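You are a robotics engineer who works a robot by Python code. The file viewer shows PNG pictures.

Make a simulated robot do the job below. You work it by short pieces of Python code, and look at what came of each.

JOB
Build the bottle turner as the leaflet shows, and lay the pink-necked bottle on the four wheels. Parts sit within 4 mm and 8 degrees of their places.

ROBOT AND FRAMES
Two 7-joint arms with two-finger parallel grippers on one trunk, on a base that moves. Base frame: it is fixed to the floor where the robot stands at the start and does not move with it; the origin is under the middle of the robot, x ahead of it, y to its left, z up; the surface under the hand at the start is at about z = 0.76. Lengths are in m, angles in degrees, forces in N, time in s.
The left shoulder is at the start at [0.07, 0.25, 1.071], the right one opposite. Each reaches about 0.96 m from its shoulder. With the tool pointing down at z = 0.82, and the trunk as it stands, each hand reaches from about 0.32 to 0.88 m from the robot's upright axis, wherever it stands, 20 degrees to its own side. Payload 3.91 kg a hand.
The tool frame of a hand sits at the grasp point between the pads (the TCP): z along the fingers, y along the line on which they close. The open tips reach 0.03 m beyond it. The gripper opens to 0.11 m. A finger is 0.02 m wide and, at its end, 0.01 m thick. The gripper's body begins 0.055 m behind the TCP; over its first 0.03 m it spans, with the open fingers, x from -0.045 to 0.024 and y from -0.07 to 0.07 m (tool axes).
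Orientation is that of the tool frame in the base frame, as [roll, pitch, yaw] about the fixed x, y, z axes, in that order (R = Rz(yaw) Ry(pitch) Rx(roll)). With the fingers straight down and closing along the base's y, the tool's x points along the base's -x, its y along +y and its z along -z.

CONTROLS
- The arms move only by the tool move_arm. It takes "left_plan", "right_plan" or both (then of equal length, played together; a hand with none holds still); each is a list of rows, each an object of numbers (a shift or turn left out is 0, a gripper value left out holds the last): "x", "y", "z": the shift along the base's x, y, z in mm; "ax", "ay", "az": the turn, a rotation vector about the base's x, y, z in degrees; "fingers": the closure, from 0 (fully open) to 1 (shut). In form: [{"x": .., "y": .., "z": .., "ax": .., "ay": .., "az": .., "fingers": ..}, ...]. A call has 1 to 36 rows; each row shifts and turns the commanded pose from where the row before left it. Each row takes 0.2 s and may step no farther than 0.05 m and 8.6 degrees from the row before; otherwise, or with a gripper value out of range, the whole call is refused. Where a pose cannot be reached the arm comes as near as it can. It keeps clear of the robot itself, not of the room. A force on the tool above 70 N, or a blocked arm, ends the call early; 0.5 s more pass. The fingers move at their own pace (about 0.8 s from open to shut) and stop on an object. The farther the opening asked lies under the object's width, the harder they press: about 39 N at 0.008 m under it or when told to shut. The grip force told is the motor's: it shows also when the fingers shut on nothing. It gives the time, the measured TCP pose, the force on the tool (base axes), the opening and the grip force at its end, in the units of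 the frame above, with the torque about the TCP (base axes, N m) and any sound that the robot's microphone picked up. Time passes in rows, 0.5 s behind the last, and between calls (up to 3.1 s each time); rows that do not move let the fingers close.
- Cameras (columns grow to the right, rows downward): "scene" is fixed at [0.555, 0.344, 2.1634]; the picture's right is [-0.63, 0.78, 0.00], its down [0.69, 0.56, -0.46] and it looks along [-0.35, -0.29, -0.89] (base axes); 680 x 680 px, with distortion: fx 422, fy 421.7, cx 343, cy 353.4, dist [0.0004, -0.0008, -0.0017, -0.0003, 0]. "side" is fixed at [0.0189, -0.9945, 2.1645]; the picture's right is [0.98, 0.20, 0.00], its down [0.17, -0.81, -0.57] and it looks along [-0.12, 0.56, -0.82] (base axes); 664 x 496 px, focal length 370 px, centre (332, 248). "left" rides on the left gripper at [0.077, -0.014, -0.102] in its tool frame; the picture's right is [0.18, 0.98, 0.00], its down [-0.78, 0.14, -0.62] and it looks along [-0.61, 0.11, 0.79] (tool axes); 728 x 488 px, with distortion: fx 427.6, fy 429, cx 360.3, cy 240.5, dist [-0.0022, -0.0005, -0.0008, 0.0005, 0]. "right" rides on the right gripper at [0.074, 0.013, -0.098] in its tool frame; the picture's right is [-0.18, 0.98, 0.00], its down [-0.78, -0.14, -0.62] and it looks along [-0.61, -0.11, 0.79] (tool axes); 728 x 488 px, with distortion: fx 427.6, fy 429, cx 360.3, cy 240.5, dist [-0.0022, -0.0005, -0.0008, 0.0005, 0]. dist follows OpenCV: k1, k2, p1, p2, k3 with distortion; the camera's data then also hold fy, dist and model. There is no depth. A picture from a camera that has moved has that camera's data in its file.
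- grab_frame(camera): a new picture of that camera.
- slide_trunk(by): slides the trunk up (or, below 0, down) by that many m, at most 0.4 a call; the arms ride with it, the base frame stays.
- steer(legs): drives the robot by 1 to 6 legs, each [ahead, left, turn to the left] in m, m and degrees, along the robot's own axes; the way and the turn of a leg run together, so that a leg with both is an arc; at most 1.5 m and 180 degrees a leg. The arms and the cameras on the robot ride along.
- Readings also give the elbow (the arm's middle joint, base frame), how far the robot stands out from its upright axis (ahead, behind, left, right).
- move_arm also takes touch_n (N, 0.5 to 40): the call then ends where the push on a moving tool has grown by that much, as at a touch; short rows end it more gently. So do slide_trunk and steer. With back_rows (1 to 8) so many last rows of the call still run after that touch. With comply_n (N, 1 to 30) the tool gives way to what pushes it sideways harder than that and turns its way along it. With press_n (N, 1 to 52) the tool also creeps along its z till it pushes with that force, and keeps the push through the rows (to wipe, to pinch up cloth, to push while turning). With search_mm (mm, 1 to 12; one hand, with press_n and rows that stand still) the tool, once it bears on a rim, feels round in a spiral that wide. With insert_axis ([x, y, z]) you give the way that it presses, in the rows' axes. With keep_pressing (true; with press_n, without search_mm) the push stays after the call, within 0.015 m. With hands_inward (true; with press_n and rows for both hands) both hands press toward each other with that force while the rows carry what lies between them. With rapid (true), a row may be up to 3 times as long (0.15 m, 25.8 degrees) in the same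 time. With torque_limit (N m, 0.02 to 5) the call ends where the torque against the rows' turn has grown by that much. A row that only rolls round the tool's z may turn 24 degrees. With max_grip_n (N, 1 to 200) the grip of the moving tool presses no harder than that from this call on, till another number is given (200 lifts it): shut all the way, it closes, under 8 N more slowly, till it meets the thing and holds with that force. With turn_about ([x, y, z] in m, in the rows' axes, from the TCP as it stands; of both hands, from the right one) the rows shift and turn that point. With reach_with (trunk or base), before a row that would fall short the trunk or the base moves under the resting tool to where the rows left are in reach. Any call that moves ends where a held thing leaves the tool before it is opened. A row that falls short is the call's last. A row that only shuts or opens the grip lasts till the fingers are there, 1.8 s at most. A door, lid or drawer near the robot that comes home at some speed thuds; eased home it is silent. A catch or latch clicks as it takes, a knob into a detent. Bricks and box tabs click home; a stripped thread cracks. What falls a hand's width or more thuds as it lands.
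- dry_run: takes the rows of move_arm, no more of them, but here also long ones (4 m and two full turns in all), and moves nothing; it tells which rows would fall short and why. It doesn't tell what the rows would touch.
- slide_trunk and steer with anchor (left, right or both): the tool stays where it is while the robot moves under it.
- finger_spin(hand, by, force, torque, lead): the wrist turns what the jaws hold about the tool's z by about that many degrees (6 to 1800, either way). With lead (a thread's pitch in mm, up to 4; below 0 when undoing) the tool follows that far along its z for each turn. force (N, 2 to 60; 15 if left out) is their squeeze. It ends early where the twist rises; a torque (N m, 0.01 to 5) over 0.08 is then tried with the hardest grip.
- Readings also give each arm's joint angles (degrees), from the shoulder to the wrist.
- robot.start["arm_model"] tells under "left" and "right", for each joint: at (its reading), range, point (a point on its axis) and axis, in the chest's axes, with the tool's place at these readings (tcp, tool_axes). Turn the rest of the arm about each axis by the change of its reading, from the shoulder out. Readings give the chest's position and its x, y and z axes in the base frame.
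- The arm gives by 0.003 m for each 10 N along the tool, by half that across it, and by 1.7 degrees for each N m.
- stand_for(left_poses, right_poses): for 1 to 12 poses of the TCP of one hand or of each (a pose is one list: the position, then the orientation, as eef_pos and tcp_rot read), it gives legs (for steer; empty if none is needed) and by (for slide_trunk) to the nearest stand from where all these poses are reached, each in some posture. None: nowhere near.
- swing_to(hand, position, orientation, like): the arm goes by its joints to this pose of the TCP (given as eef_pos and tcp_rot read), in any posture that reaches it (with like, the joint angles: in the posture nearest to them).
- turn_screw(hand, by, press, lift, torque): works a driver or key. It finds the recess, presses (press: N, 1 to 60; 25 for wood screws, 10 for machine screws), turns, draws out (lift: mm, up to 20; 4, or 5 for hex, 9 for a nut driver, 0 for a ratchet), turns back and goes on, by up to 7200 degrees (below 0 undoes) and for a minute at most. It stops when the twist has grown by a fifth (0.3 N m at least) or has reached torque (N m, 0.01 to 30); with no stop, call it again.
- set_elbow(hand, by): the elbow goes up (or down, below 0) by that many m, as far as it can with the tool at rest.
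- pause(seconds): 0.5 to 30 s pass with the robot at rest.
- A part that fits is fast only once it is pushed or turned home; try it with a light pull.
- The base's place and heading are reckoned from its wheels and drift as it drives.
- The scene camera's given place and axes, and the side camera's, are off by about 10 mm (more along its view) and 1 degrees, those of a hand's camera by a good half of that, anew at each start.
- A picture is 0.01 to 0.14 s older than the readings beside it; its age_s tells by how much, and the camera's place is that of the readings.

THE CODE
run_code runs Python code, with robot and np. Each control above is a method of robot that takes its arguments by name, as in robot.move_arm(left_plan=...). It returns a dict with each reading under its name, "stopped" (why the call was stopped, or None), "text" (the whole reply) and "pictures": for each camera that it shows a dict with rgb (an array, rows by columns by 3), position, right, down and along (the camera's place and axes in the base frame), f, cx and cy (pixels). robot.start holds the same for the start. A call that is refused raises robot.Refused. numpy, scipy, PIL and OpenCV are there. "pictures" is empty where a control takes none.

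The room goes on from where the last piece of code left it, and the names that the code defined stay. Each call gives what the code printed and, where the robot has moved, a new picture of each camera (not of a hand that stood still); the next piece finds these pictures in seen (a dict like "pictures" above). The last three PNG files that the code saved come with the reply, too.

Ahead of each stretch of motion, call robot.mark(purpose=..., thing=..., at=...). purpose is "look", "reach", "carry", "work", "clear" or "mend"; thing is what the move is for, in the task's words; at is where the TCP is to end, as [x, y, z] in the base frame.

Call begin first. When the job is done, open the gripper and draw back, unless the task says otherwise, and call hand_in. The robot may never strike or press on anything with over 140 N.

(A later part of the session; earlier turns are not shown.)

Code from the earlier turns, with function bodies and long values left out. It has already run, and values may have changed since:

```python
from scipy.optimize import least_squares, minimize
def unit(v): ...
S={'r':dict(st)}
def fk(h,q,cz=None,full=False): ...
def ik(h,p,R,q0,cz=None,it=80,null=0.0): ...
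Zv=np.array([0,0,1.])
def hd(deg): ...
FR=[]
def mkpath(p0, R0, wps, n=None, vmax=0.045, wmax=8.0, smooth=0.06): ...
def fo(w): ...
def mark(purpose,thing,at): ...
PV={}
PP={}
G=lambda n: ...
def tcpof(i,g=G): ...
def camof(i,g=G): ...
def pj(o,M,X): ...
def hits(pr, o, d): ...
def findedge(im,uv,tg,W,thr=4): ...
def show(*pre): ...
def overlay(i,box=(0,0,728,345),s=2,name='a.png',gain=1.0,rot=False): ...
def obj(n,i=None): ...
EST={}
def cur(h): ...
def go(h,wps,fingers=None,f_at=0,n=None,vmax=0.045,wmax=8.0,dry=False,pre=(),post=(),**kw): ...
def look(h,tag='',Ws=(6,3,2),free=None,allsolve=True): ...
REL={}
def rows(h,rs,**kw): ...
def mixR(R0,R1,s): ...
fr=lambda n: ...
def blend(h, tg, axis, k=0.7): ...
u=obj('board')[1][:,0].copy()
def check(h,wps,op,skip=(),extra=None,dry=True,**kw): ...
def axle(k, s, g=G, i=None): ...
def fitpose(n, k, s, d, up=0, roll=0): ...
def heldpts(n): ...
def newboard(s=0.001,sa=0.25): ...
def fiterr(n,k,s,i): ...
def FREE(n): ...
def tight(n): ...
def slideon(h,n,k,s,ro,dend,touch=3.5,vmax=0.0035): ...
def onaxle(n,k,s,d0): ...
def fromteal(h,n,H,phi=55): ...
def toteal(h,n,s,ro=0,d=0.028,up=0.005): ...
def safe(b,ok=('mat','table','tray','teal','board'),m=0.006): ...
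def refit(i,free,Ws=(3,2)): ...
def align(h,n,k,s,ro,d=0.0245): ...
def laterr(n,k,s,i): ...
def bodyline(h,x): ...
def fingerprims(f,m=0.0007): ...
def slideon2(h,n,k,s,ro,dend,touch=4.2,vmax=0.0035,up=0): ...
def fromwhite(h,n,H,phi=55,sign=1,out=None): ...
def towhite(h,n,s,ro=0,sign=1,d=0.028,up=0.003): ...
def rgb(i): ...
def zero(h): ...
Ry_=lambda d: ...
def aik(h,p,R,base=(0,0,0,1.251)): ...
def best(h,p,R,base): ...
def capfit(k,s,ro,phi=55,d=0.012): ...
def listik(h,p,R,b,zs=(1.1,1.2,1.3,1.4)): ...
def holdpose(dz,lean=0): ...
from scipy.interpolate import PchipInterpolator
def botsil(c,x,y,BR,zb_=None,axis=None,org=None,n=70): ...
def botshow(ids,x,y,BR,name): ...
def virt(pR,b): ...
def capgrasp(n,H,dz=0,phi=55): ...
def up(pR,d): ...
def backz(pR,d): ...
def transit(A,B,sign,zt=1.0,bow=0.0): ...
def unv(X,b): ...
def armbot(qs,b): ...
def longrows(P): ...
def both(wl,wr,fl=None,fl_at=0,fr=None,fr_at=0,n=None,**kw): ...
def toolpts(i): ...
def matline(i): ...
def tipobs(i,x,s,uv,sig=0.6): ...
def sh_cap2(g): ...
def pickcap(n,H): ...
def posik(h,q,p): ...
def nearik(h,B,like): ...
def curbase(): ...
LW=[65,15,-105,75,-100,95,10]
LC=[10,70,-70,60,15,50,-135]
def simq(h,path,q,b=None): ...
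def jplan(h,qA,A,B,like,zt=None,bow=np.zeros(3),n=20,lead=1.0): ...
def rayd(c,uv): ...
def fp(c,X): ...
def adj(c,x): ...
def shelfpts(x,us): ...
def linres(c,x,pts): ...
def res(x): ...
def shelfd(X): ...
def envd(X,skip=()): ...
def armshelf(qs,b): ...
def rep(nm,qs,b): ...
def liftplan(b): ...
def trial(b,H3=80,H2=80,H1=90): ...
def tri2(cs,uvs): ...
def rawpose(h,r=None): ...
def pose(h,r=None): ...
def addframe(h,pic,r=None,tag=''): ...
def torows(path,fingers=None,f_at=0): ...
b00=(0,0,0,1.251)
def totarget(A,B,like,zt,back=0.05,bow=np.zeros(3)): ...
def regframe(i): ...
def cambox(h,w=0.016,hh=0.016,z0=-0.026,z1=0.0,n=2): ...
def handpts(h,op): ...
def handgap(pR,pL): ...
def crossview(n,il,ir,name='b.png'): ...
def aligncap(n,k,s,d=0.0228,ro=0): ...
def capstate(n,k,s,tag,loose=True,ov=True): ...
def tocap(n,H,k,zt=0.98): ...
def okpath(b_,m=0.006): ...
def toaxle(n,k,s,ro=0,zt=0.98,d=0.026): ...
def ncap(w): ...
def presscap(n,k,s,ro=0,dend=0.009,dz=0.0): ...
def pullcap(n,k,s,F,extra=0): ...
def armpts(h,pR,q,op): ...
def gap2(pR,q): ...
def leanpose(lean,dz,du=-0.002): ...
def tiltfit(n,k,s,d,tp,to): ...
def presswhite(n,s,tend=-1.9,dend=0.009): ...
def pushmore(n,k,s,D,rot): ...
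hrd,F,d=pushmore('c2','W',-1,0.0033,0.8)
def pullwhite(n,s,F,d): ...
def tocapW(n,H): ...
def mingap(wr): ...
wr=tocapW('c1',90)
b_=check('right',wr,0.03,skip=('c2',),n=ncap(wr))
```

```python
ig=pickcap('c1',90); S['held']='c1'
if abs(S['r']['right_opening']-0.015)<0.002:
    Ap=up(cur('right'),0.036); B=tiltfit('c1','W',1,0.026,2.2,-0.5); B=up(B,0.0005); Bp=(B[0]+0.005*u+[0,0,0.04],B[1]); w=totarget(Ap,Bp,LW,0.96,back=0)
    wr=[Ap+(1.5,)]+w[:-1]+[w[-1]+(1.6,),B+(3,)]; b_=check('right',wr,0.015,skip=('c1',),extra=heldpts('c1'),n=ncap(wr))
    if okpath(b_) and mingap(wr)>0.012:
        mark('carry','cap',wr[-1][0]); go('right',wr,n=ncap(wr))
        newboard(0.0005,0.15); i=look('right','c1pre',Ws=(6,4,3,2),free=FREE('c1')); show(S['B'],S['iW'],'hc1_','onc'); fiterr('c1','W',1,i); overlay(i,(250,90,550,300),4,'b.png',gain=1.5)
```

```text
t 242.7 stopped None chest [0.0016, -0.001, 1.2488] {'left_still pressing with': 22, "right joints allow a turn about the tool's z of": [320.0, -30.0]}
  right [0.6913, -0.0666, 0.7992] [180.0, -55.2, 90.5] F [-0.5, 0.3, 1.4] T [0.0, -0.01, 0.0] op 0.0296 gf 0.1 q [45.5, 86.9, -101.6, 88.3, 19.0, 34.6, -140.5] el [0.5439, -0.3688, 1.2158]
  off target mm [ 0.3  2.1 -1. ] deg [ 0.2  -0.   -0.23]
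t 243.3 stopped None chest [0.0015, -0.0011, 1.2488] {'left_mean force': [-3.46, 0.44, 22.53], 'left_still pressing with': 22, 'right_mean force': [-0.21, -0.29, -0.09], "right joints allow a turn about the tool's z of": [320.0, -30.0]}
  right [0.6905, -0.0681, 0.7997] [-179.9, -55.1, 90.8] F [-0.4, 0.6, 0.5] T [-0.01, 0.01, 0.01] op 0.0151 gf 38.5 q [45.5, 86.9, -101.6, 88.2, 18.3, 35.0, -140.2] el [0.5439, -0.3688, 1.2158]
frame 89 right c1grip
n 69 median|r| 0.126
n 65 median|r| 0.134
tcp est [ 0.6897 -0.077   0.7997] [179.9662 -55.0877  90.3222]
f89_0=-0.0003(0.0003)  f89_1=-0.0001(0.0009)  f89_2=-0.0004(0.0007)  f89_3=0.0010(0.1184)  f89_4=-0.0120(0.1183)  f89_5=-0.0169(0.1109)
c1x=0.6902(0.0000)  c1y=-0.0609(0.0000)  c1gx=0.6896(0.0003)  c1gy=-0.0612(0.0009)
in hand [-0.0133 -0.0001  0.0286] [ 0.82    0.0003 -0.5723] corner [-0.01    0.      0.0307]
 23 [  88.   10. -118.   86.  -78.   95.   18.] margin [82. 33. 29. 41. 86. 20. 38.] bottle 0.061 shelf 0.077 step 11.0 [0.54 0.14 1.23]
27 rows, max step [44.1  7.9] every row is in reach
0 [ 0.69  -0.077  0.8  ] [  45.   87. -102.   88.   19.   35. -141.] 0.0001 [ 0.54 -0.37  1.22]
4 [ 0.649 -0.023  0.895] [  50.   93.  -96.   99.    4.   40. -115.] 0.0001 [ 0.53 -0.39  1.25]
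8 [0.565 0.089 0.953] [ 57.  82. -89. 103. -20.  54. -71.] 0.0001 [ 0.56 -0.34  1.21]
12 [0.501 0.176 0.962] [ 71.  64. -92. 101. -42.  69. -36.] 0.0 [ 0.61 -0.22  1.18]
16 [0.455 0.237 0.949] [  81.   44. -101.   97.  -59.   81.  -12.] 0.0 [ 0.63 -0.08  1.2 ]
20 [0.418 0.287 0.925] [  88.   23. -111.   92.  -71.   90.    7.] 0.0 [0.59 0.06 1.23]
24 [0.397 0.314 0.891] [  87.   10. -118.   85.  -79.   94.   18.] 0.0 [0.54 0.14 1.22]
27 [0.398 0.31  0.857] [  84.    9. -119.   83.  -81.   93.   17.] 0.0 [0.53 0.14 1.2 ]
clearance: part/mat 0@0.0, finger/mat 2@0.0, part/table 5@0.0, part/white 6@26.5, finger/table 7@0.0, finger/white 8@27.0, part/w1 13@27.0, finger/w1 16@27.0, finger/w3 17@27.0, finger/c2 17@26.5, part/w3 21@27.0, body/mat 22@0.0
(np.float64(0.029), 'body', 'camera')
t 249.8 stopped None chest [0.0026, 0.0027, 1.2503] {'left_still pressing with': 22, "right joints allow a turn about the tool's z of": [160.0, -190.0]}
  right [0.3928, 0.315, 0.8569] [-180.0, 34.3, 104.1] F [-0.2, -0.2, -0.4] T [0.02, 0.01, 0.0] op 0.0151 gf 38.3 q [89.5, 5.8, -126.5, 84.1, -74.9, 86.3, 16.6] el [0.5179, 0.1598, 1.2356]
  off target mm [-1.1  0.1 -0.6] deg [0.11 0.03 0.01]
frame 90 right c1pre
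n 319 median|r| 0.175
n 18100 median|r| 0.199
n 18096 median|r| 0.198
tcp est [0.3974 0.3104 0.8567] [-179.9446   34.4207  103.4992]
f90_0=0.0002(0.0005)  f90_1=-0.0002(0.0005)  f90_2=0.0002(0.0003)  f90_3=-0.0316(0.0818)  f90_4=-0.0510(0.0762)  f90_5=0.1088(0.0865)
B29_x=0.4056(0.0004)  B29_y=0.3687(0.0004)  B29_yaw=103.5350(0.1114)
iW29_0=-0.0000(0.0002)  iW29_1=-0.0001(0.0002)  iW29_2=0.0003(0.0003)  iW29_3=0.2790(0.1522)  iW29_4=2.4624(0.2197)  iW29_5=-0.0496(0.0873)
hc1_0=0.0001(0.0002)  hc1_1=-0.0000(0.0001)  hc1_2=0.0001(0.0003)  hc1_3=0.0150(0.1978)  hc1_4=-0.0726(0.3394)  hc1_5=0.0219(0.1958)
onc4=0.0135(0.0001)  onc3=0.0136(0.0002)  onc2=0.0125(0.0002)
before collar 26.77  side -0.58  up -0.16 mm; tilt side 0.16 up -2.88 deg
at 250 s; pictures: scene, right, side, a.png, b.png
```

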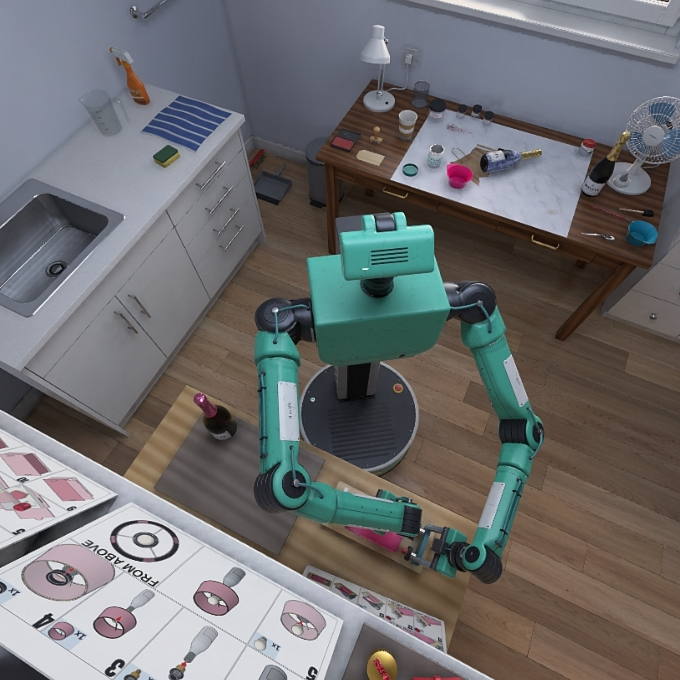

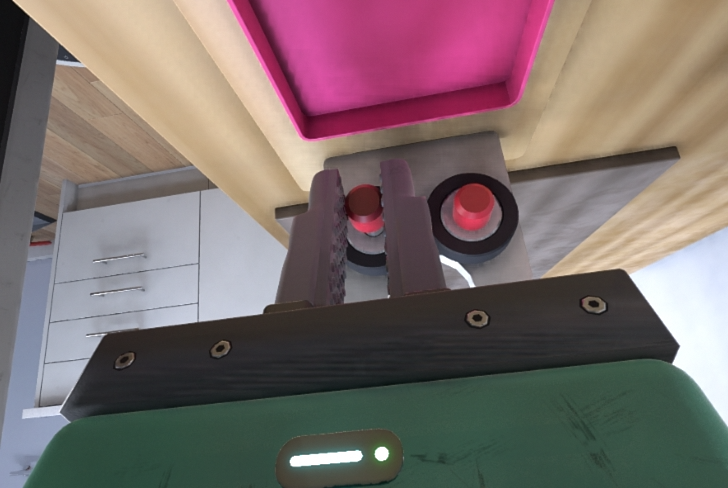

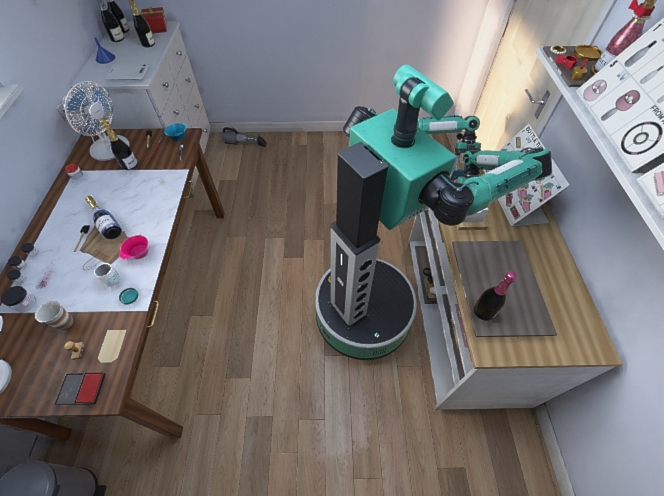

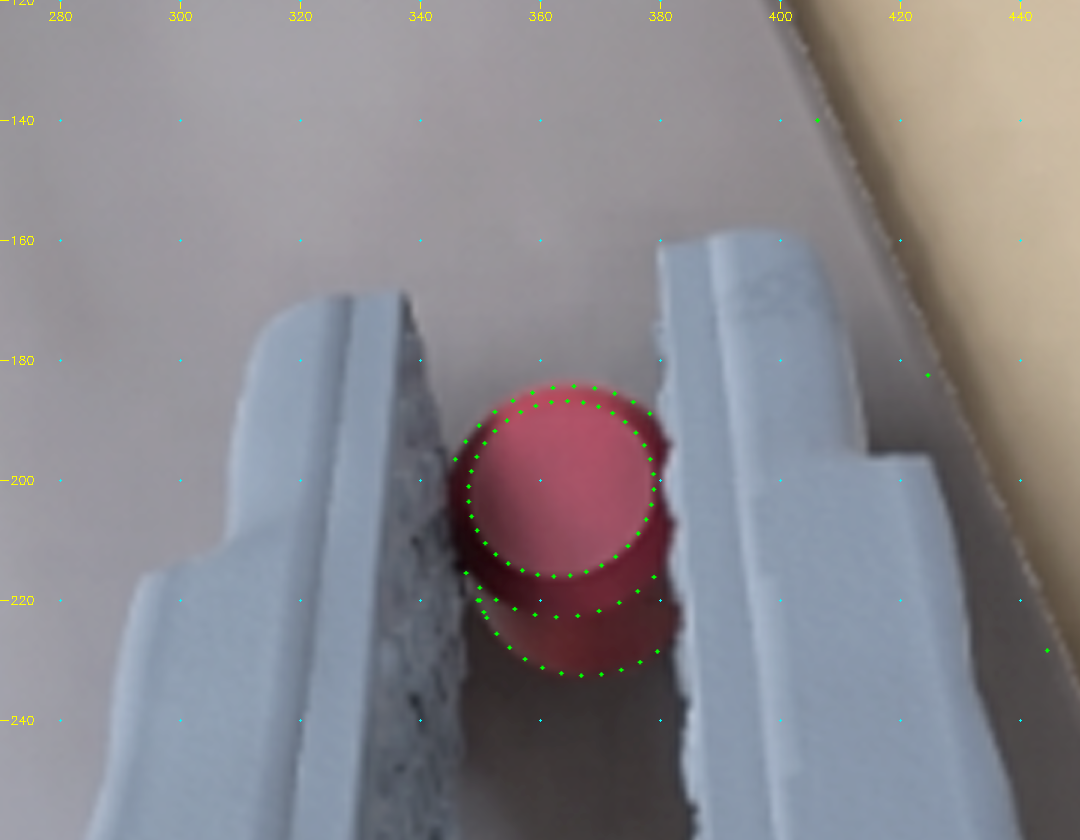

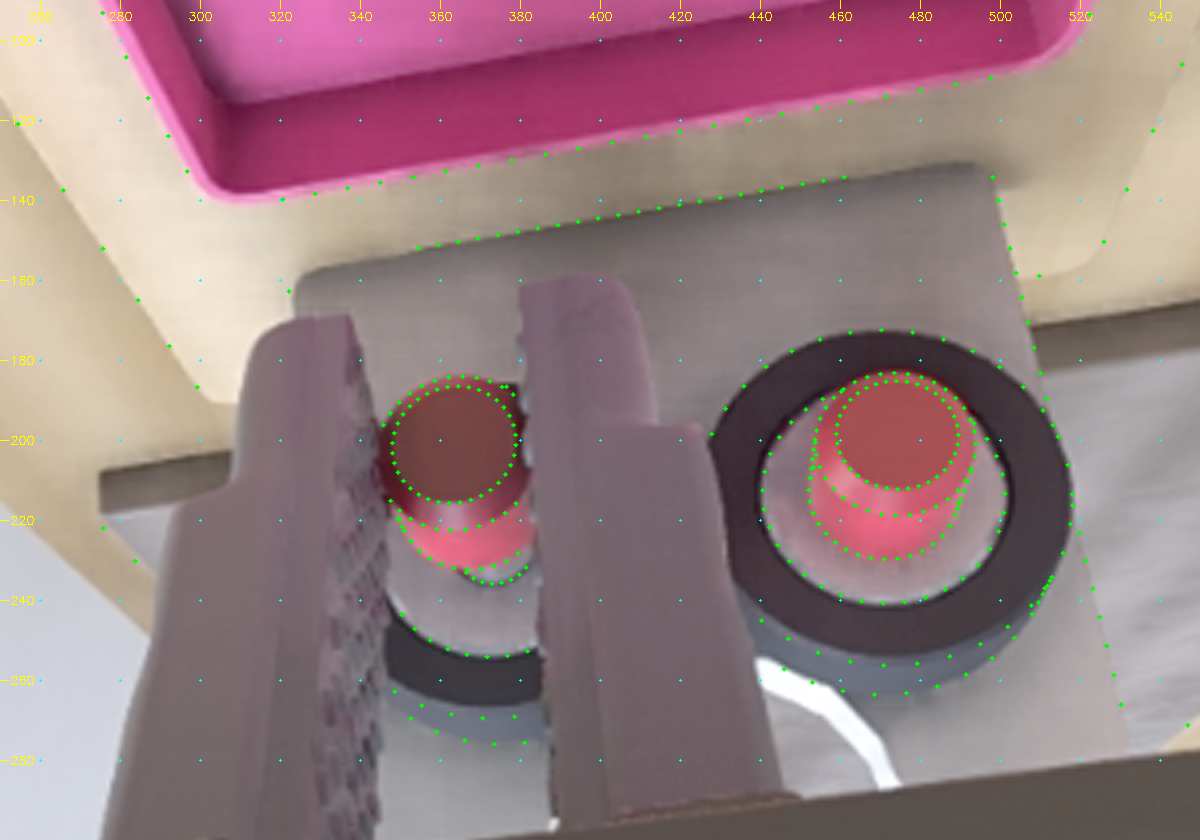

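```python
n,k,s='c1','W',1; c,a=axle(k,s); t0=G(S['iW']+'4')
W1=tiltfit(n,k,s,0.0215,t0,-0.5); W2=tiltfit(n,k,s,0.0185,-1.5,-1.4); W3=up(tiltfit(n,k,s,0.0088,-5.3,-4.2),-0.0014)
mark('work','cap',W3[0]); blend('right',W1,a,0.7)
r=go('right',[W1+(1.2,),W2,W3],vmax=0.003,touch_n=14,post=[{},{}])
newboard(0.0005,0.15); PV[S['iW']+'4']=-5.2
i,d=capstate(n,k,s,'on',loose=False); c,a=axle(k,s); F=np.array(r.get('right_mean force',r['right_ft_force']))@a
if r.get('heard')=='snap': print(pullwhite(n,s,F,d))
```

```text
t 252.8 stopped None chest [0.0019, 0.0048, 1.2491] {'left_mean force': [1.09, 0.85, 21.01], 'left_still pressing with': 22, 'right_mean force': [-2.51, 9.03, -1.29], "right joints allow a turn about the tool's z of": [160.0, -190.0], 'heard': 'snap'}
  right [0.3991, 0.2922, 0.8637] [179.8, 30.3, 104.1] F [-2.4, 9.0, -1.5] T [0.13, 0.05, -0.02] op 0.0151 gf 38.1 q [92.2, 10.2, -127.4, 92.0, -77.1, 81.4, 19.3] el [0.5408, 0.1372, 1.2559]
  off target mm [-1.3  2.5  1.2] deg [ 0.36 -0.09  0.16]
frame 91 right c1on
n 343 median|r| 0.256
n 317 median|r| 0.231
tcp est [0.403  0.2874 0.8636] [179.9119  30.4247 103.4189]
f91_0=-0.0000(0.0004)  f91_1=-0.0004(0.0005)  f91_2=0.0001(0.0002)  f91_3=-0.0264(0.0850)  f91_4=-0.0556(0.0729)  f91_5=0.0211(0.0868)
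before collar 11.32  side 0.02  up -0.30 mm; tilt side 0.30 up 0.28 deg

B31_x=0.4054(0.0004)  B31_y=0.3688(0.0004)  B31_yaw=103.4361(0.1141)  iW31_4=-4.6874(0.1234)
force along axle -9.2 (mean -9.2)
t 254.6 stopped None chest [0.0019, 0.0024, 1.2487] {'left_mean force': [0.04, 1.43, 21.15], 'left_still pressing with': 22, 'right_mean force': [-0.49, -3.85, 0.83], "right joints allow a turn about the tool's z of": [160.0, -190.0]}
  right [0.3964, 0.3034, 0.8568] [179.6, 38.5, 103.5] F [0.5, -3.3, 0.4] T [-0.02, 0.04, 0.0] op 0.0151 gf 37.5 q [89.4, 5.0, -128.2, 83.4, -73.1, 88.6, 16.4] el [0.5148, 0.165, 1.2321]
  off target mm [-0.1 -0.6  1.4] deg [-0.58 -0.46 -0.15]
frame 92 right c1pull
n 335 median|r| 0.164
n 333 median|r| 0.164
tcp est [0.4004 0.2983 0.855 ] [179.6857  38.5075 102.8946]
f92_0=-0.0002(0.0004)  f92_1=-0.0002(0.0005)  f92_2=-0.0009(0.0002)  f92_3=-0.0257(0.0722)  f92_4=-0.0695(0.0654)  f92_5=0.0597(0.0840)
before collar 12.37  side -0.18  up -0.02 mm; tilt side -0.29 up 0.33 deg

B33_x=0.4056(0.0004)  B33_y=0.3688(0.0004)  B33_yaw=103.4227(0.1119)  iW33_4=3.3441(0.1638)
force along axle 3.3 (mean 3.7)
iW33_0=-0.0001(0.0002)  iW33_1=-0.0000(0.0002)  iW33_2=0.0002(0.0003)  iW33_3=0.1149(0.1406)  iW33_4=3.3441(0.1638)  iW33_5=0.0081(0.0792)
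(np.float64(3.676054365146767), np.float64(0.012368496522535312))
at 255 s; pictures: scene, right, side, a.png
```

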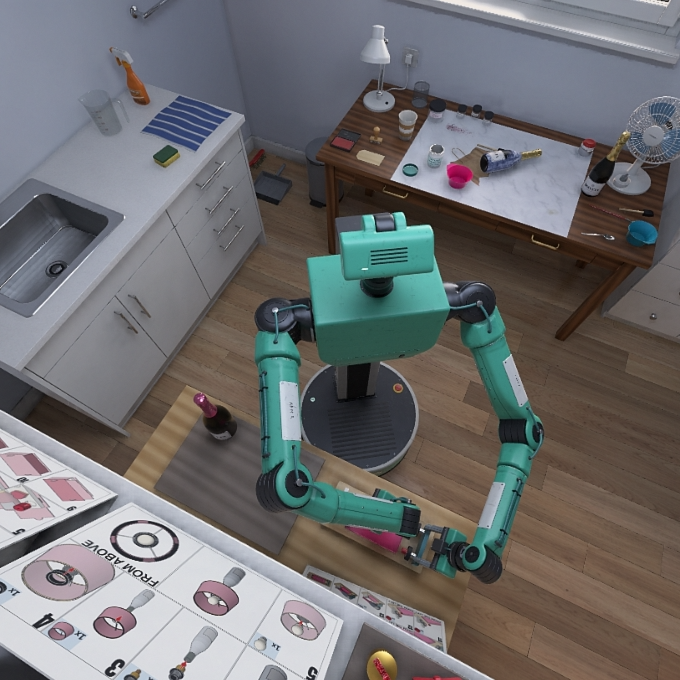

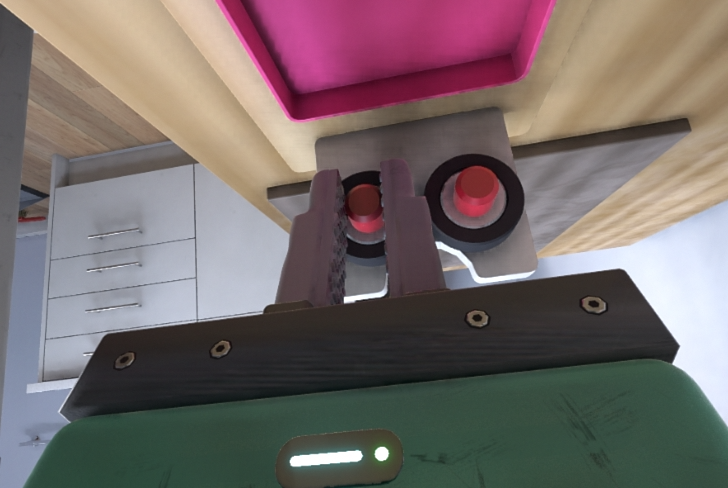

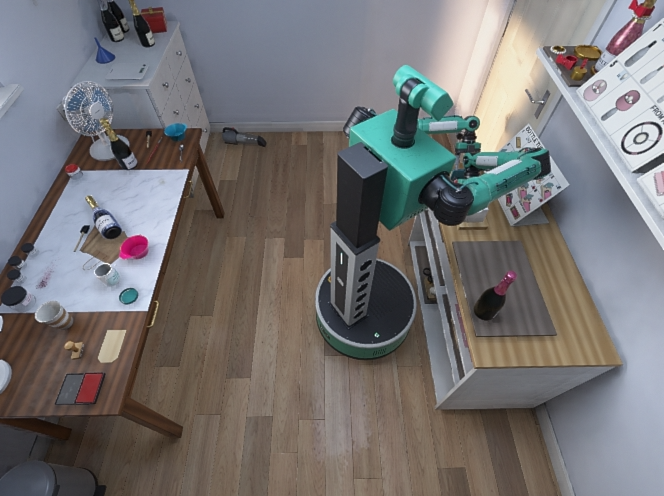

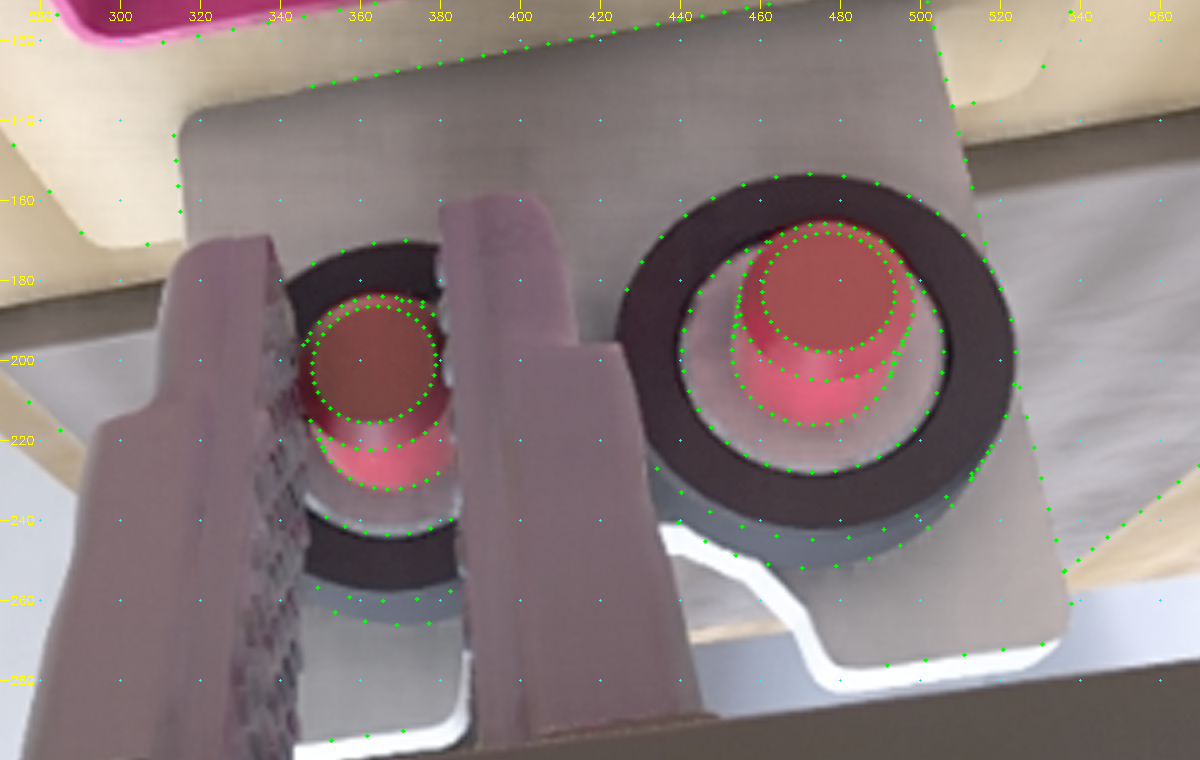

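```python
BZ=np.array([0,0.006,0.02,0.06,0.09,0.11,0.13,0.15,0.17,0.19,0.21,0.235,0.255,0.27,0.285,0.297]); BR=np.array([.038,.042,.043,.043,.043,.042,.039,.034,.028,.0225,.0185,.016,.0155,.017,.017,.012]); BR1=BR.copy()
def botpts(o,x,y,BR,z,s):
    f=PchipInterpolator(BZ,BR); r=f(z); dr=f(z,1); org=np.array([x,y,G('zm')]); o=o-org; d=np.hypot(o[0],o[1]); cs=(r+dr*(o[2]-z))/d
    t=np.arctan2(o[1],o[0])+s*np.arccos(np.clip(cs,-1,1)); return np.c_[r*np.cos(t),r*np.sin(t),z]+org,np.abs(cs)<0.97
IDS=(1,3,5,13,14,43,49,60,61,62,72); zs=np.r_[np.linspace(0.0008,0.008,14),np.linspace(0.012,0.29,70)]
x=np.r_[0.4835,-0.2222,BR]
for W in(7,5,3,2,2):
    ob=[]
    for i in IDS:
        o,M=camof(i); f=FR[i]; t2,R2=tcpof(i)
        for s in(-1,1):
            X,ok=botpts(o,x[0],x[1],x[2:],zs,s); uv=pj(o,M,X); nn=X-[x[0],x[1],0]; nn[:,2]=0; nn/=np.linalg.norm(nn,axis=1,keepdims=True); nn[:,2]=-PchipInterpolator(BZ,x[2:])(zs,1)
            tg=pj(o,M,X+0.001*np.cross(nn,X-o))-uv; tg/=np.linalg.norm(tg,axis=1,keepdims=True)+1e-12
            ok&=((X-o)@M[2]>0.03)&(uv[:,0]>6)&(uv[:,0]<720)&(uv[:,1]>6)&(uv[:,1]<bodyline(f['h'],uv[:,0])-12)
            for pr in fingerprims(f,0.003): ok&=~hits(pr,R2.T@(o-t2),(X-o)@R2)
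            Y=X[:,None]+np.linspace(0.04,0.9,60)[None,:,None]*(o-X)[:,None]; zz=Y[...,2]-G('zm')
            ok&=~((zz<0.3)&(np.hypot(Y[...,0]-x[0],Y[...,1]-x[1])<np.interp(zz,BZ,x[2:])-0.0004)).any(1)
            if ok.sum()<2: continue
            k,pt,nr,w=findedge(f['im'],uv[ok],tg[ok],W,4); ob.append((o,M,zs[ok][k],s,pt[k],nr[k],w[k]))
    def res(p): return np.r_[np.concatenate([((pj(o,M,botpts(o,p[0],p[1],p[2:],z,s)[0])-pt)*nr).sum(1)*w for o,M,z,s,pt,nr,w in ob if len(z)]),(p[2:]-BR1)/0.003]
    s_=least_squares(res,x,loss='soft_l1',f_scale=0.7,x_scale=0.001); x=s_.x; print(len(s_.fun),np.median(np.abs(s_.fun)).round(2),np.round(x*1000,1))
BX,BY,BR=x[0],x[1],x[2:]; PV['botx'],PV['boty']=BX,BY; PP['botx']=(BX,1e-4); PP['boty']=(BY,1e-4)
botshow((1,62,5,14,60,3),BX,BY,BR,'a.png')
z=np.linspace(0,0.297,300); r_=PchipInterpolator(BZ,BR)(z); print('vol l',np.pi*(r_**2).sum()*0.001*1000,'solid com',(z*r_**2).sum()/(r_**2).sum(),'shell com',(z*r_).sum()/(r_.sum()+0.043**2/2/0.001))
```

```text
623 0.47 [ 483.  -223.9   37.5   42.    43.2   43.6   42.9   42.4   38.9   32.8   25.3   19.8   16.8   15.9   15.9   17.3   17.3   12.2]
634 0.39 [ 482.9 -224.2   37.3   42.    43.4   43.8   42.6   42.3   38.7   32.1   24.6   19.4   16.8   15.9   15.9   17.6   17.2   12.8]
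628 0.35 [ 482.9 -224.2   37.1   41.9   43.4   43.8   42.6   42.3   38.7   32.    24.6   19.3   16.9   15.8   16.    17.6   17.3   12.1]
603 0.33 [ 482.9 -224.2   36.9   41.8   43.5   43.8   42.6   42.3   38.7   32.    24.6   19.2   17.    15.8   16.1   17.5   17.2   13.1]
599 0.33 [ 482.9 -224.2   36.8   41.7   43.5   43.8   42.6   42.3   38.7   32.    24.6   19.2   17.    15.8   16.2   17.5   17.3   12.1]
vol l 1.0077450813016153 solid com 0.0948711973822792 shell com 0.10614971324872974
at 255 s; pictures: a.png
```

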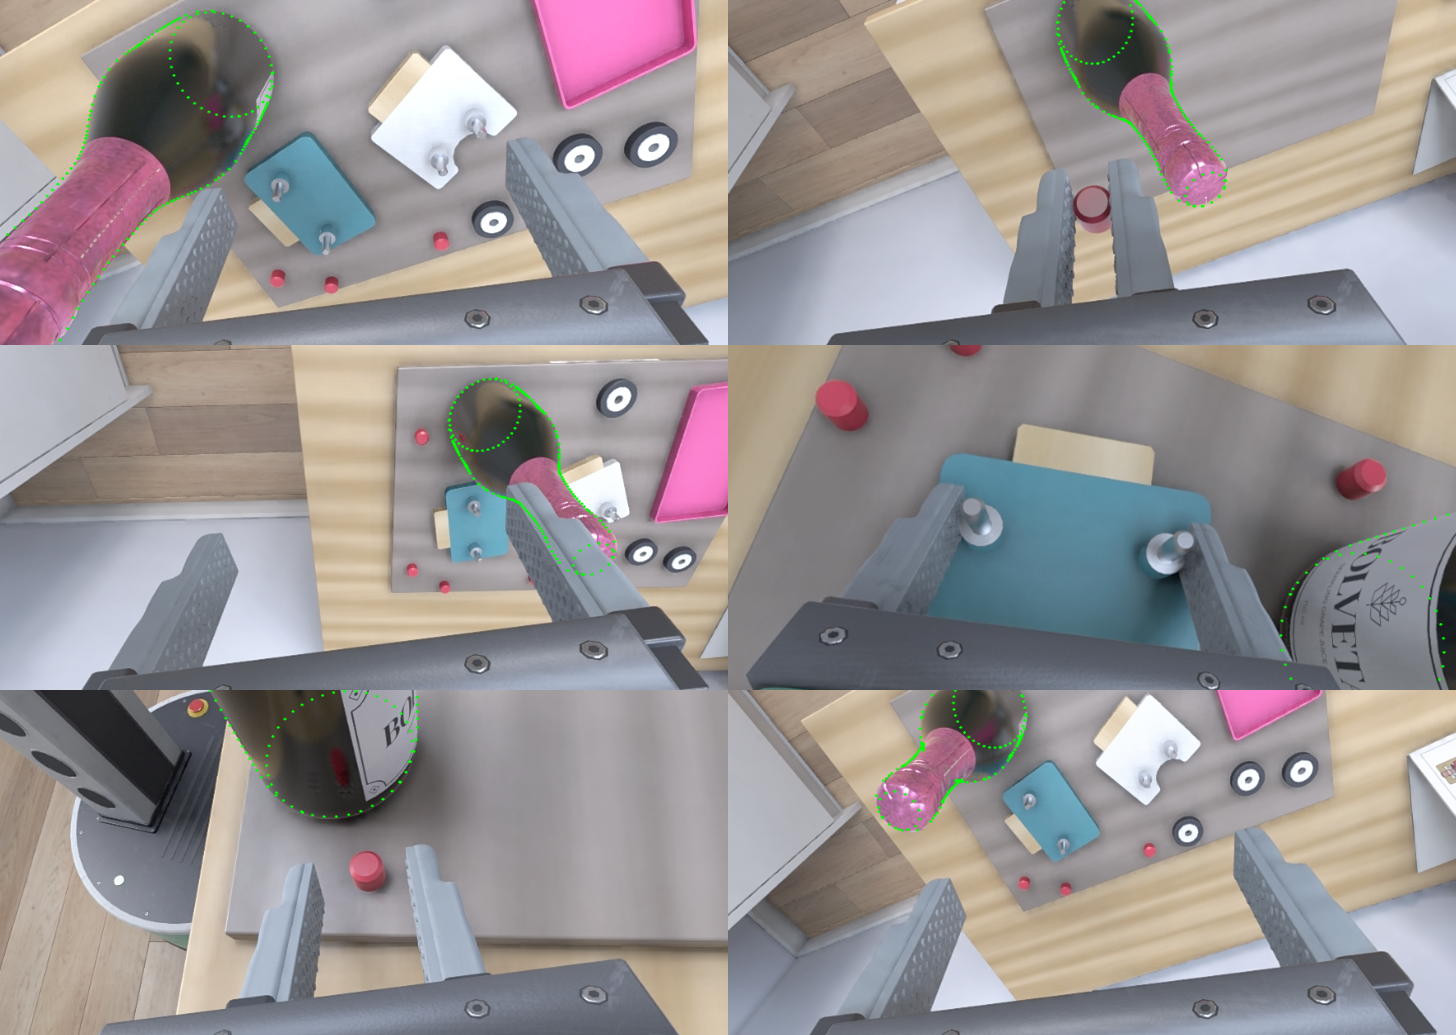

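```python
ZG=0.098; DEEP=0.007
def botgrasp(H,back=0,camup=1,pitch=0):
    z=hd(H)*np.cos(np.radians(pitch))-Zv*np.sin(np.radians(pitch)); x=unit(Zv-z*(z@Zv))*camup
    return np.array([G('botx'),G('boty'),G('zm')+ZG])+DEEP*z-back*hd(H),np.c_[x,np.cross(z,x),z]
def botlay(lean,camup=1,dz=0,du=0):
    tb,Rb=obj('board'); ub=Rb[:,0]; vb=-Rb[:,1]; z=-Zv*np.cos(np.radians(lean))+vb*np.sin(np.radians(lean)); x=-ub*camup
    return tb+ub*(G('sT')-G('pt')/2-ZG+du)+[0,0,0.0845+dz]+DEEP*z,np.c_[x,np.cross(z,x),z]
def listik(h,p,R,b,zs):
    s=aik(h,p,R,b)
    if s is None: print('   none'); return
    Q,m,el=s
    for z in zs:
        ok=(Q[:,5]>0)&(m>-60)&(np.abs(el[:,2]-z)<0.02)&(Q[:,2]<0)
        if ok.any():
            k=np.where(ok)[0][np.abs(el[ok,2]-z).argmin()]; print('   ',np.round(Q[k]),round(m[k]),np.round(el[k],2))
b=curbase()
for H in(20,50,80,110,140): print('H',H); listik('right',*botgrasp(H),b,(1.1,1.2))
for H in(-77,-110): print('camdown H',H); listik('right',*botgrasp(H,0,-1,12),b,(1.1,1.2))
for ln in(0,15,30): print('lay',ln); listik('right',*botlay(ln),b,(1.05,1.12,1.2))
print('lay camdown'); listik('right',*botlay(0,-1),b,(1.12,1.2))
```

```text
H 20
    [  54.   56. -174.  120.  139.  144.  170.] -29 [ 0.59 -0.21  1.1 ]
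H 50
    [-123.  128.  -10.  111.  111.  141.  160.] -57 [ 0.6  -0.19  1.1 ]
    [  97.  132. -168.  111.   50.   61.  173.] -21 [ 0.28 -0.51  1.2 ]
H 80
    [ 112.  150. -147.  101.  -15.   67. -131.] -3 [ 0.17 -0.49  1.1 ]
    [  97.  126. -162.  101.   19.   68. -162.] -15 [ 0.32 -0.5   1.2 ]
H 110
    [-117.  138.  -31.   92.   67.  130.  143.] -51 [ 0.61 -0.11  1.1 ]
    [-100.  116.  -18.   92.   50.  107.  159.] -34 [ 0.61 -0.24  1.2 ]
H 140
    [ 126.  125. -160.   86.  -35.  107. -129.] -13 [ 0.36 -0.47  1.1 ]
    [ 113.  102. -175.   86.  -14.   96. -153.] -28 [ 0.48 -0.43  1.2 ]
camdown H -77
    [   3.   71.  -59.  123. -139.  139.    4.] -24 [ 0.52 -0.36  1.1 ]
    [  82.   58. -156.  123. -108.  108.   27.] -9 [ 0.62 -0.19  1.2 ]
camdown H -110
    [  -7.   70.  -37.  112. -108.  136.   20.] -21 [ 0.5  -0.37  1.1 ]
    [  77.   72. -138.  112.  -88.  109.   24.] 6 [ 0.6  -0.27  1.2 ]
lay 0
    [  58.   18.  -75.   89. -121.   93. -170.] 2 [0.53 0.05 1.05]
    [  72.   19.  -94.   89. -107.   80. -164.] 8 [0.56 0.08 1.13]
    [  83.   17. -110.   89.  -97.   68. -161.] 11 [0.56 0.1  1.19]
lay 15
    [  58.   17.  -80.   94. -135.   96. -164.] 8 [0.53 0.06 1.04]
    [  70.   17.  -94.   94. -124.   87. -156.] 16 [0.55 0.08 1.11]
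    [  84.   14. -113.   94. -112.   74. -149.] 23 [0.55 0.12 1.2 ]
lay 30
    [  60.   15.  -88.   96. -147.  100. -157.] 15 [0.52 0.08 1.06]
    [  72.   14. -102.   96. -135.   92. -147.] 23 [0.54 0.11 1.12]
    [  83.   10. -115.   96. -125.   83. -139.] 32 [0.54 0.14 1.19]
lay camdown
    [  72.   19.  -94.   89. -107.   80.   16.] 35 [0.56 0.08 1.13]
    [  83.   17. -110.   89.  -97.   68.   19.] 37 [0.56 0.1  1.19]
at 255 s; pictures: none, as the robot has not moved
```

```python
def bestb(h,pR,b):
    s=aik(h,pR[0],pR[1],b)
    if s is None: return -99,None,None
    Q,m,el=s; m=np.where((Q[:,5]>0)&(Q[:,2]<30),m,-99); k=m.argmax(); return round(m[k]),np.round(Q[k]).astype(int).tolist(),np.round(el[k],2).tolist()
for yaw,cz in((47,1.25),(47,1.33),(35,1.25),(25,1.25),(25,1.18)):
    b=(0,0,yaw,cz); print(b)
    for H in(40,60,80,100,120): print('  H',H,*bestb('right',botgrasp(H),b),'pre',bestb('right',botgrasp(H,0.1),b)[0])
    for ln in(0,20): print('  lay',ln,*bestb('right',botlay(ln),b))
```

```text
(0, 0, 47, 1.25)
  H 40 13 [-34, 84, -67, 114, 89, 102, 152] [0.5, -0.41, 1.2] pre 6
  H 60 13 [-45, 88, -56, 107, 73, 96, 159] [0.51, -0.4, 1.22] pre 6
  H 80 -2 [111, 148, -149, 101, -12, 66, -134] [0.19, -0.49, 1.11] pre 5
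  H 100 1 [119, 145, -146, 94, -27, 83, -123] [0.22, -0.48, 1.08] pre 5
  H 120 9 [-57, 44, 29, 89, -32, 97, -124] [0.29, -0.48, 1.08] pre 7
  lay 0 11 [90, 13, -120, 88, -89, 60, -161] [0.55, 0.12, 1.24]
  lay 20 28 [88, 10, -119, 93, -113, 72, -144] [0.54, 0.13, 1.22]
(0, 0, 47, 1.33)
  H 40 17 [-33, 73, -62, 101, 86, 95, 155] [0.46, -0.43, 1.21] pre 13
  H 60 12 [16, 76, -121, 94, 80, 102, 160] [0.52, -0.37, 1.22] pre 9
  H 80 11 [-55, 26, 28, 88, -24, 72, -131] [0.17, -0.45, 1.11] pre 5
  H 100 17 [-49, 31, 29, 81, -36, 89, -125] [0.22, -0.44, 1.09] pre 14
  H 120 19 [-47, 65, -11, 76, -10, 90, -152] [0.42, -0.45, 1.2] pre 8
  lay 0 9 [83, 9, -125, 81, -91, 54, -163] [0.53, 0.13, 1.27]
  lay 20 27 [79, 8, -120, 86, -120, 68, -144] [0.52, 0.14, 1.24]
(0, 0, 35, 1.25)
  H 40 22 [28, 85, -117, 116, 88, 88, 150] [0.44, -0.48, 1.2] pre 19
  H 60 12 [-54, 24, 29, 110, -27, 47, -121] [0.07, -0.47, 1.03] pre -3
  H 80 16 [-50, 32, 29, 102, -33, 66, -114] [0.12, -0.49, 1.02] pre 1
  H 100 26 [-40, 34, 30, 95, -43, 87, -107] [0.17, -0.47, 0.99] pre 17
  H 120 28 [-38, 77, -15, 89, -8, 84, -142] [0.39, -0.51, 1.17] pre 15
  lay 0 7 [40, -8, -49, 76, -154, 108, 164] [0.37, 0.04, 0.96]
  lay 20 19 [85, -3, -116, 83, -112, 72, -153] [0.5, 0.09, 1.2]
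(0, 0, 25, 1.25)
  H 40 26 [-40, 8, 28, 116, -57, 37, -102] [-0.02, -0.36, 0.94] pre 21
  H 60 28 [-38, 18, 28, 109, -53, 54, -100] [0.03, -0.41, 0.94] pre 12
  H 80 34 [-32, 26, 27, 102, -53, 73, -98] [0.09, -0.44, 0.94] pre 23
  H 100 38 [-28, 68, -13, 94, -11, 70, -131] [0.27, -0.56, 1.11] pre 31
  H 120 32 [28, 77, -78, 87, -7, 83, -140] [0.38, -0.52, 1.15] pre 16
  lay 0 7 [47, -16, -60, 65, -147, 101, 164] [0.37, 0.03, 1.0]
  lay 20 9 [80, -14, -111, 73, -115, 74, -162] [0.46, 0.06, 1.18]
(0, 0, 25, 1.18)
  H 40 18 [-24, 92, -49, 126, 88, 69, 148] [0.35, -0.56, 1.17] pre 18
  H 60 18 [-48, 32, 27, 119, -39, 41, -103] [0.05, -0.49, 0.94] pre 8
  H 80 24 [-42, 39, 26, 111, -38, 61, -100] [0.1, -0.51, 0.94] pre 15
  H 100 33 [-33, 47, 20, 103, -38, 79, -100] [0.17, -0.52, 0.94] pre 26
  H 120 33 [51, 84, -99, 96, -3, 82, -137] [0.37, -0.54, 1.14] pre 18
  lay 0 5 [50, -17, -56, 70, -146, 110, 165] [0.38, 0.05, 0.94]
  lay 20 10 [87, -12, -108, 78, -109, 77, -162] [0.47, 0.06, 1.16]
at 255 s; pictures: none, as the robot has not moved
```

```python
ZG=0.100; PITCH=8; DEEP=0.006
def botlay2(lean,dz=0,du=0,g=None):
    g=g or botgrasp(100,0,-1,PITCH); t=g[1].T@(np.array([G('botx'),G('boty'),G('zm')])-g[0]); ax=g[1].T@Zv; zt=unit(np.array([0,0,1.])-ax*ax[2])
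    tb,Rb=obj('board'); ub=Rb[:,0]; vb=-Rb[:,1]; z=-Zv*np.cos(np.radians(lean))+vb*np.sin(np.radians(lean))
    R=np.c_[-ub,z,np.cross(-ub,z)]@np.c_[ax,zt,np.cross(ax,zt)].T
    return tb+ub*(G('sT')-G('pt')/2+du)+[0,0,0.0845+dz]-R@t,R
def bestc(pR):
    Q,m,el=aik('right',pR[0],pR[1],curbase()); m=np.where((Q[:,5]>0)&(Q[:,2]<-30)&(Q[:,0]>-20),m,-99); k=m.argmax(); return round(m[k]),np.round(Q[k]).astype(int).tolist(),np.round(el[k],2).tolist()
PSI=np.radians(np.arange(0,360,1.5))
for H in(60,80,100,120,140): print(H,*bestc(botgrasp(H,0,-1,PITCH)),'| pre',*bestc(up(botgrasp(H,0.09,-1,PITCH),0.02)))
for ln in(0,15,25): print('lay',ln,*bestc(botlay2(ln)))
```

```text
60 25 [8, 92, -111, 111, 76, 90, -22] [0.52, -0.39, 1.24] | pre 10 [-9, 91, -109, 107, 72, 105, -22] [0.52, -0.39, 1.24]
80 32 [15, 95, -113, 105, 56, 83, -13] [0.52, -0.4, 1.26] | pre 18 [12, 95, -122, 97, 54, 97, -13] [0.52, -0.4, 1.27]
100 35 [18, 96, -109, 98, 36, 80, -2] [0.52, -0.4, 1.27] | pre 22 [26, 98, -123, 88, 34, 93, -1] [0.51, -0.41, 1.28]
120 34 [24, 96, -106, 94, 15, 81, 8] [0.52, -0.4, 1.26] | pre 20 [40, 97, -123, 80, 12, 95, 11] [0.51, -0.41, 1.27]
140 29 [-18, 94, -58, 90, -2, 86, 13] [0.54, -0.38, 1.26] | pre 15 [-15, 94, -61, 76, -3, 100, 14] [0.53, -0.38, 1.25]
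lay 0 46 [75, 23, -99, 94, -108, 69, 19] [0.58, 0.06, 1.15]
lay 15 41 [78, 19, -106, 98, -122, 73, 31] [0.57, 0.08, 1.16]
lay 25 34 [81, 16, -113, 100, -130, 76, 39] [0.56, 0.1, 1.18]
at 255 s; pictures: none, as the robot has not moved
```

```python
from scipy.interpolate import CubicSpline
BF=PchipInterpolator(BZ,BR)
def botd(X,org,ax):
    z=(X-org)@ax; rho=np.linalg.norm(X-org-z[:,None]*ax,axis=1); zz=np.linspace(0,0.297,100); rr=BF(zz)
    d=np.hypot(z[:,None]-zz,np.maximum(rho[:,None]-rr,0)).min(1); ins=(z>0)&(z<0.297)&(rho<BF(np.clip(z,0,0.297)))
    return np.where(ins,rho-BF(np.clip(z,0,0.297)),d)
def jcurve(h,qA,A,via,B,like,n=20,ss=None,lead=1.0):
    P=np.array([A[0]]+list(via)+[B[0]],float); ss=np.r_[0,np.cumsum(np.linalg.norm(np.diff(P,axis=0),axis=1))] if ss is None else np.array(ss); cs=PchipInterpolator(ss/ss[-1],P)
    q=ik(h,A[0],A[1],qA)[0]; Q,m,el=aik(h,B[0],B[1],curbase()); like=np.array(like,float)
    Q=Q[(np.sign(Q[:,5])==np.sign(like[5]))&(m>8)&(np.abs(Q-like).max(1)<80)]; w=[]
    for k in range(1,n):
        p=cs(k/n); qB=ik(h,B[0],B[1],Q[np.linalg.norm(Q-q,axis=1).argmin()])[0]
        R=posik(h,q+(qB-q)*min(1,lead/(n-k+1)),p)[1]; q=ik(h,p,R,q,it=30)[0]; w.append((p,R))
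    w.append(B[:2]); return w,simq(h,mkpath(A[0],A[1],w),qA)
BO=np.array([G('botx'),G('boty'),G('zm')]); q0=np.array(S['r']['right_joint angles'],float)
def botgap(P,qs,op,held=None):
    o={}
    for j,(pR,q) in enumerate(zip(P,qs)):
        org,ax=(BO,Zv) if held is None else (pR[0]+pR[1]@held[0],pR[1]@held[1]); d=armpts('right',pR,q,op); Pj=fk('right',q,None,True)[2]; d['upper']=(np.linspace(Pj[1],Pj[3],12),0.065)
        for k,(X,m) in d.items(): o[k]=min(o.get(k,(9,0)),(round(float(botd(X,org,ax).min()-m),3),j))
    return o
for HB in(110,125,140):
    A=cur('right'); Ap=(A[0]+0.008*u+[0,0,0.05],A[1]); g=botgrasp(HB,0,-1,PITCH); pre=up(botgrasp(HB,0.085,-1,PITCH),0.012)
    w,qs=jcurve('right',q0,Ap,[(0.52,0.1,0.98),(0.595,-0.12,0.965),(0.585,-0.26,0.92)],pre,[40,97,-120,80,10,95,10]); rep('reach %d'%HB,qs,b00)
    P=mkpath(*Ap,w+[g]); qs=simq('right',P,q0); print('  ',np.round(qs[-1]),botgap(P,qs,0.11)); print('  ',[np.round(p[1][:,2],1).tolist() for p in P[::4]])
    A2=up(g,0.03); B2=botlay2(0,0.03,-0.012)
    w2,q2=jcurve('right',qs[-1],A2,[(0.5,-0.05,0.96),(0.46,0.17,0.985),(0.41,0.35,0.96)],B2,[75,23,-99,94,-108,69,19]); rep('  carry',q2,b00)
    P2=mkpath(*A2,w2); ax=g[1].T@Zv; print('  ',[np.round(p[1]@ax,2).tolist() for p in P2[::3]])
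```

```text
reach 110 26 [  65.  102. -146.   84.   16.   90.   12.] margin [ 72.  29.   1.  48.  94.  22. 156.] bottle 0.105 shelf 0.023 step 7.0 [ 0.47 -0.44  1.26]
   [  68.  101. -146.   96.   16.   77.   12.] {'finger': (0.004, 21), 'body': (0.006, 27), 'camera': (0.073, 27), 'stalk': (0.073, 27), 'wrist': (0.033, 27), 'j6': (0.101, 27), 'fore': (0.104, 27), 'upper': (0.112, 13)}
   [[0.1, -0.6, -0.8], [-0.3, -0.6, -0.7], [-0.7, -0.4, -0.6], [-0.9, 0.0, -0.4], [-0.9, 0.5, -0.2], [-0.6, 0.8, -0.1], [-0.3, 0.9, -0.1]]
  carry 25 [  96.   18. -124.   98.  -91.   50.   24.] margin [ 69.  35.   4.  29.  73.  40. 147.] bottle 0.042 shelf 0.012 step 6.0 [0.57 0.09 1.28]
   [[0.0, -0.0, 1.0], [-0.2, -0.11, 0.97], [-0.39, -0.27, 0.88], [-0.49, -0.46, 0.74], [-0.49, -0.66, 0.57], [-0.38, -0.84, 0.38], [-0.19, -0.96, 0.19], [0.05, -1.0, 0.02], [0.23, -0.97, 0.0]]
reach 125 24 [  71.   99. -145.   79.    2.   95.   18.] margin [ 70.  29.   2.  46.  94.  20. 153.] bottle 0.108 shelf 0.020 step 7.0 [ 0.49 -0.43  1.25]
   [  72.  100. -145.   93.    2.   81.   18.] {'finger': (0.01, 19), 'body': (0.006, 25), 'camera': (0.073, 25), 'stalk': (0.073, 25), 'wrist': (0.033, 25), 'j6': (0.101, 25), 'fore': (0.102, 25), 'upper': (0.115, 13)}
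   [[0.1, -0.6, -0.8], [-0.3, -0.6, -0.7], [-0.7, -0.4, -0.6], [-0.9, 0.0, -0.4], [-0.8, 0.5, -0.2], [-0.6, 0.8, -0.2], [-0.6, 0.8, -0.1]]
  carry 24 [  96.   18. -124.   98.  -92.   50.   24.] margin [ 67.  38.   5.  28.  72.  33. 142.] bottle 0.051 shelf 0.008 step 6.0 [0.57 0.09 1.28]
   [[0.0, -0.0, 1.0], [-0.2, -0.13, 0.97], [-0.39, -0.3, 0.87], [-0.47, -0.5, 0.73], [-0.44, -0.7, 0.56], [-0.31, -0.87, 0.37], [-0.1, -0.98, 0.17], [0.15, -0.99, -0.0]]
reach 140 23 [  76.   94. -144.   76.   -9.  100.   19.] margin [ 69.  29.   3.  46.  94.  15. 151.] bottle 0.111 shelf 0.016 step 7.0 [ 0.51 -0.4   1.24]
   [  76.   96. -144.   90.  -10.   87.   22.] {'finger': (0.012, 23), 'body': (0.006, 24), 'camera': (0.073, 24), 'stalk': (0.073, 24), 'wrist': (0.033, 24), 'j6': (0.101, 24), 'fore': (0.1, 24), 'upper': (0.117, 13)}
   [[0.1, -0.6, -0.8], [-0.2, -0.7, -0.7], [-0.7, -0.5, -0.6], [-0.9, -0.0, -0.4], [-0.9, 0.4, -0.3], [-0.7, 0.7, -0.2], [-0.8, 0.6, -0.1]]
  carry 23 [  97.   17. -125.   98.  -91.   49.   24.] margin [ 63.  40.   5.  28.  73.  26. 139.] bottle 0.056 shelf 0.005 step 6.0 [0.57 0.1  1.29]
   [[-0.0, -0.0, 1.0], [-0.21, -0.15, 0.97], [-0.38, -0.34, 0.86], [-0.44, -0.53, 0.72], [-0.38, -0.74, 0.56], [-0.23, -0.9, 0.36], [0.0, -0.99, 0.14], [0.21, -0.98, 0.0]]
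at 255 s; pictures: none, as the robot has not moved
```

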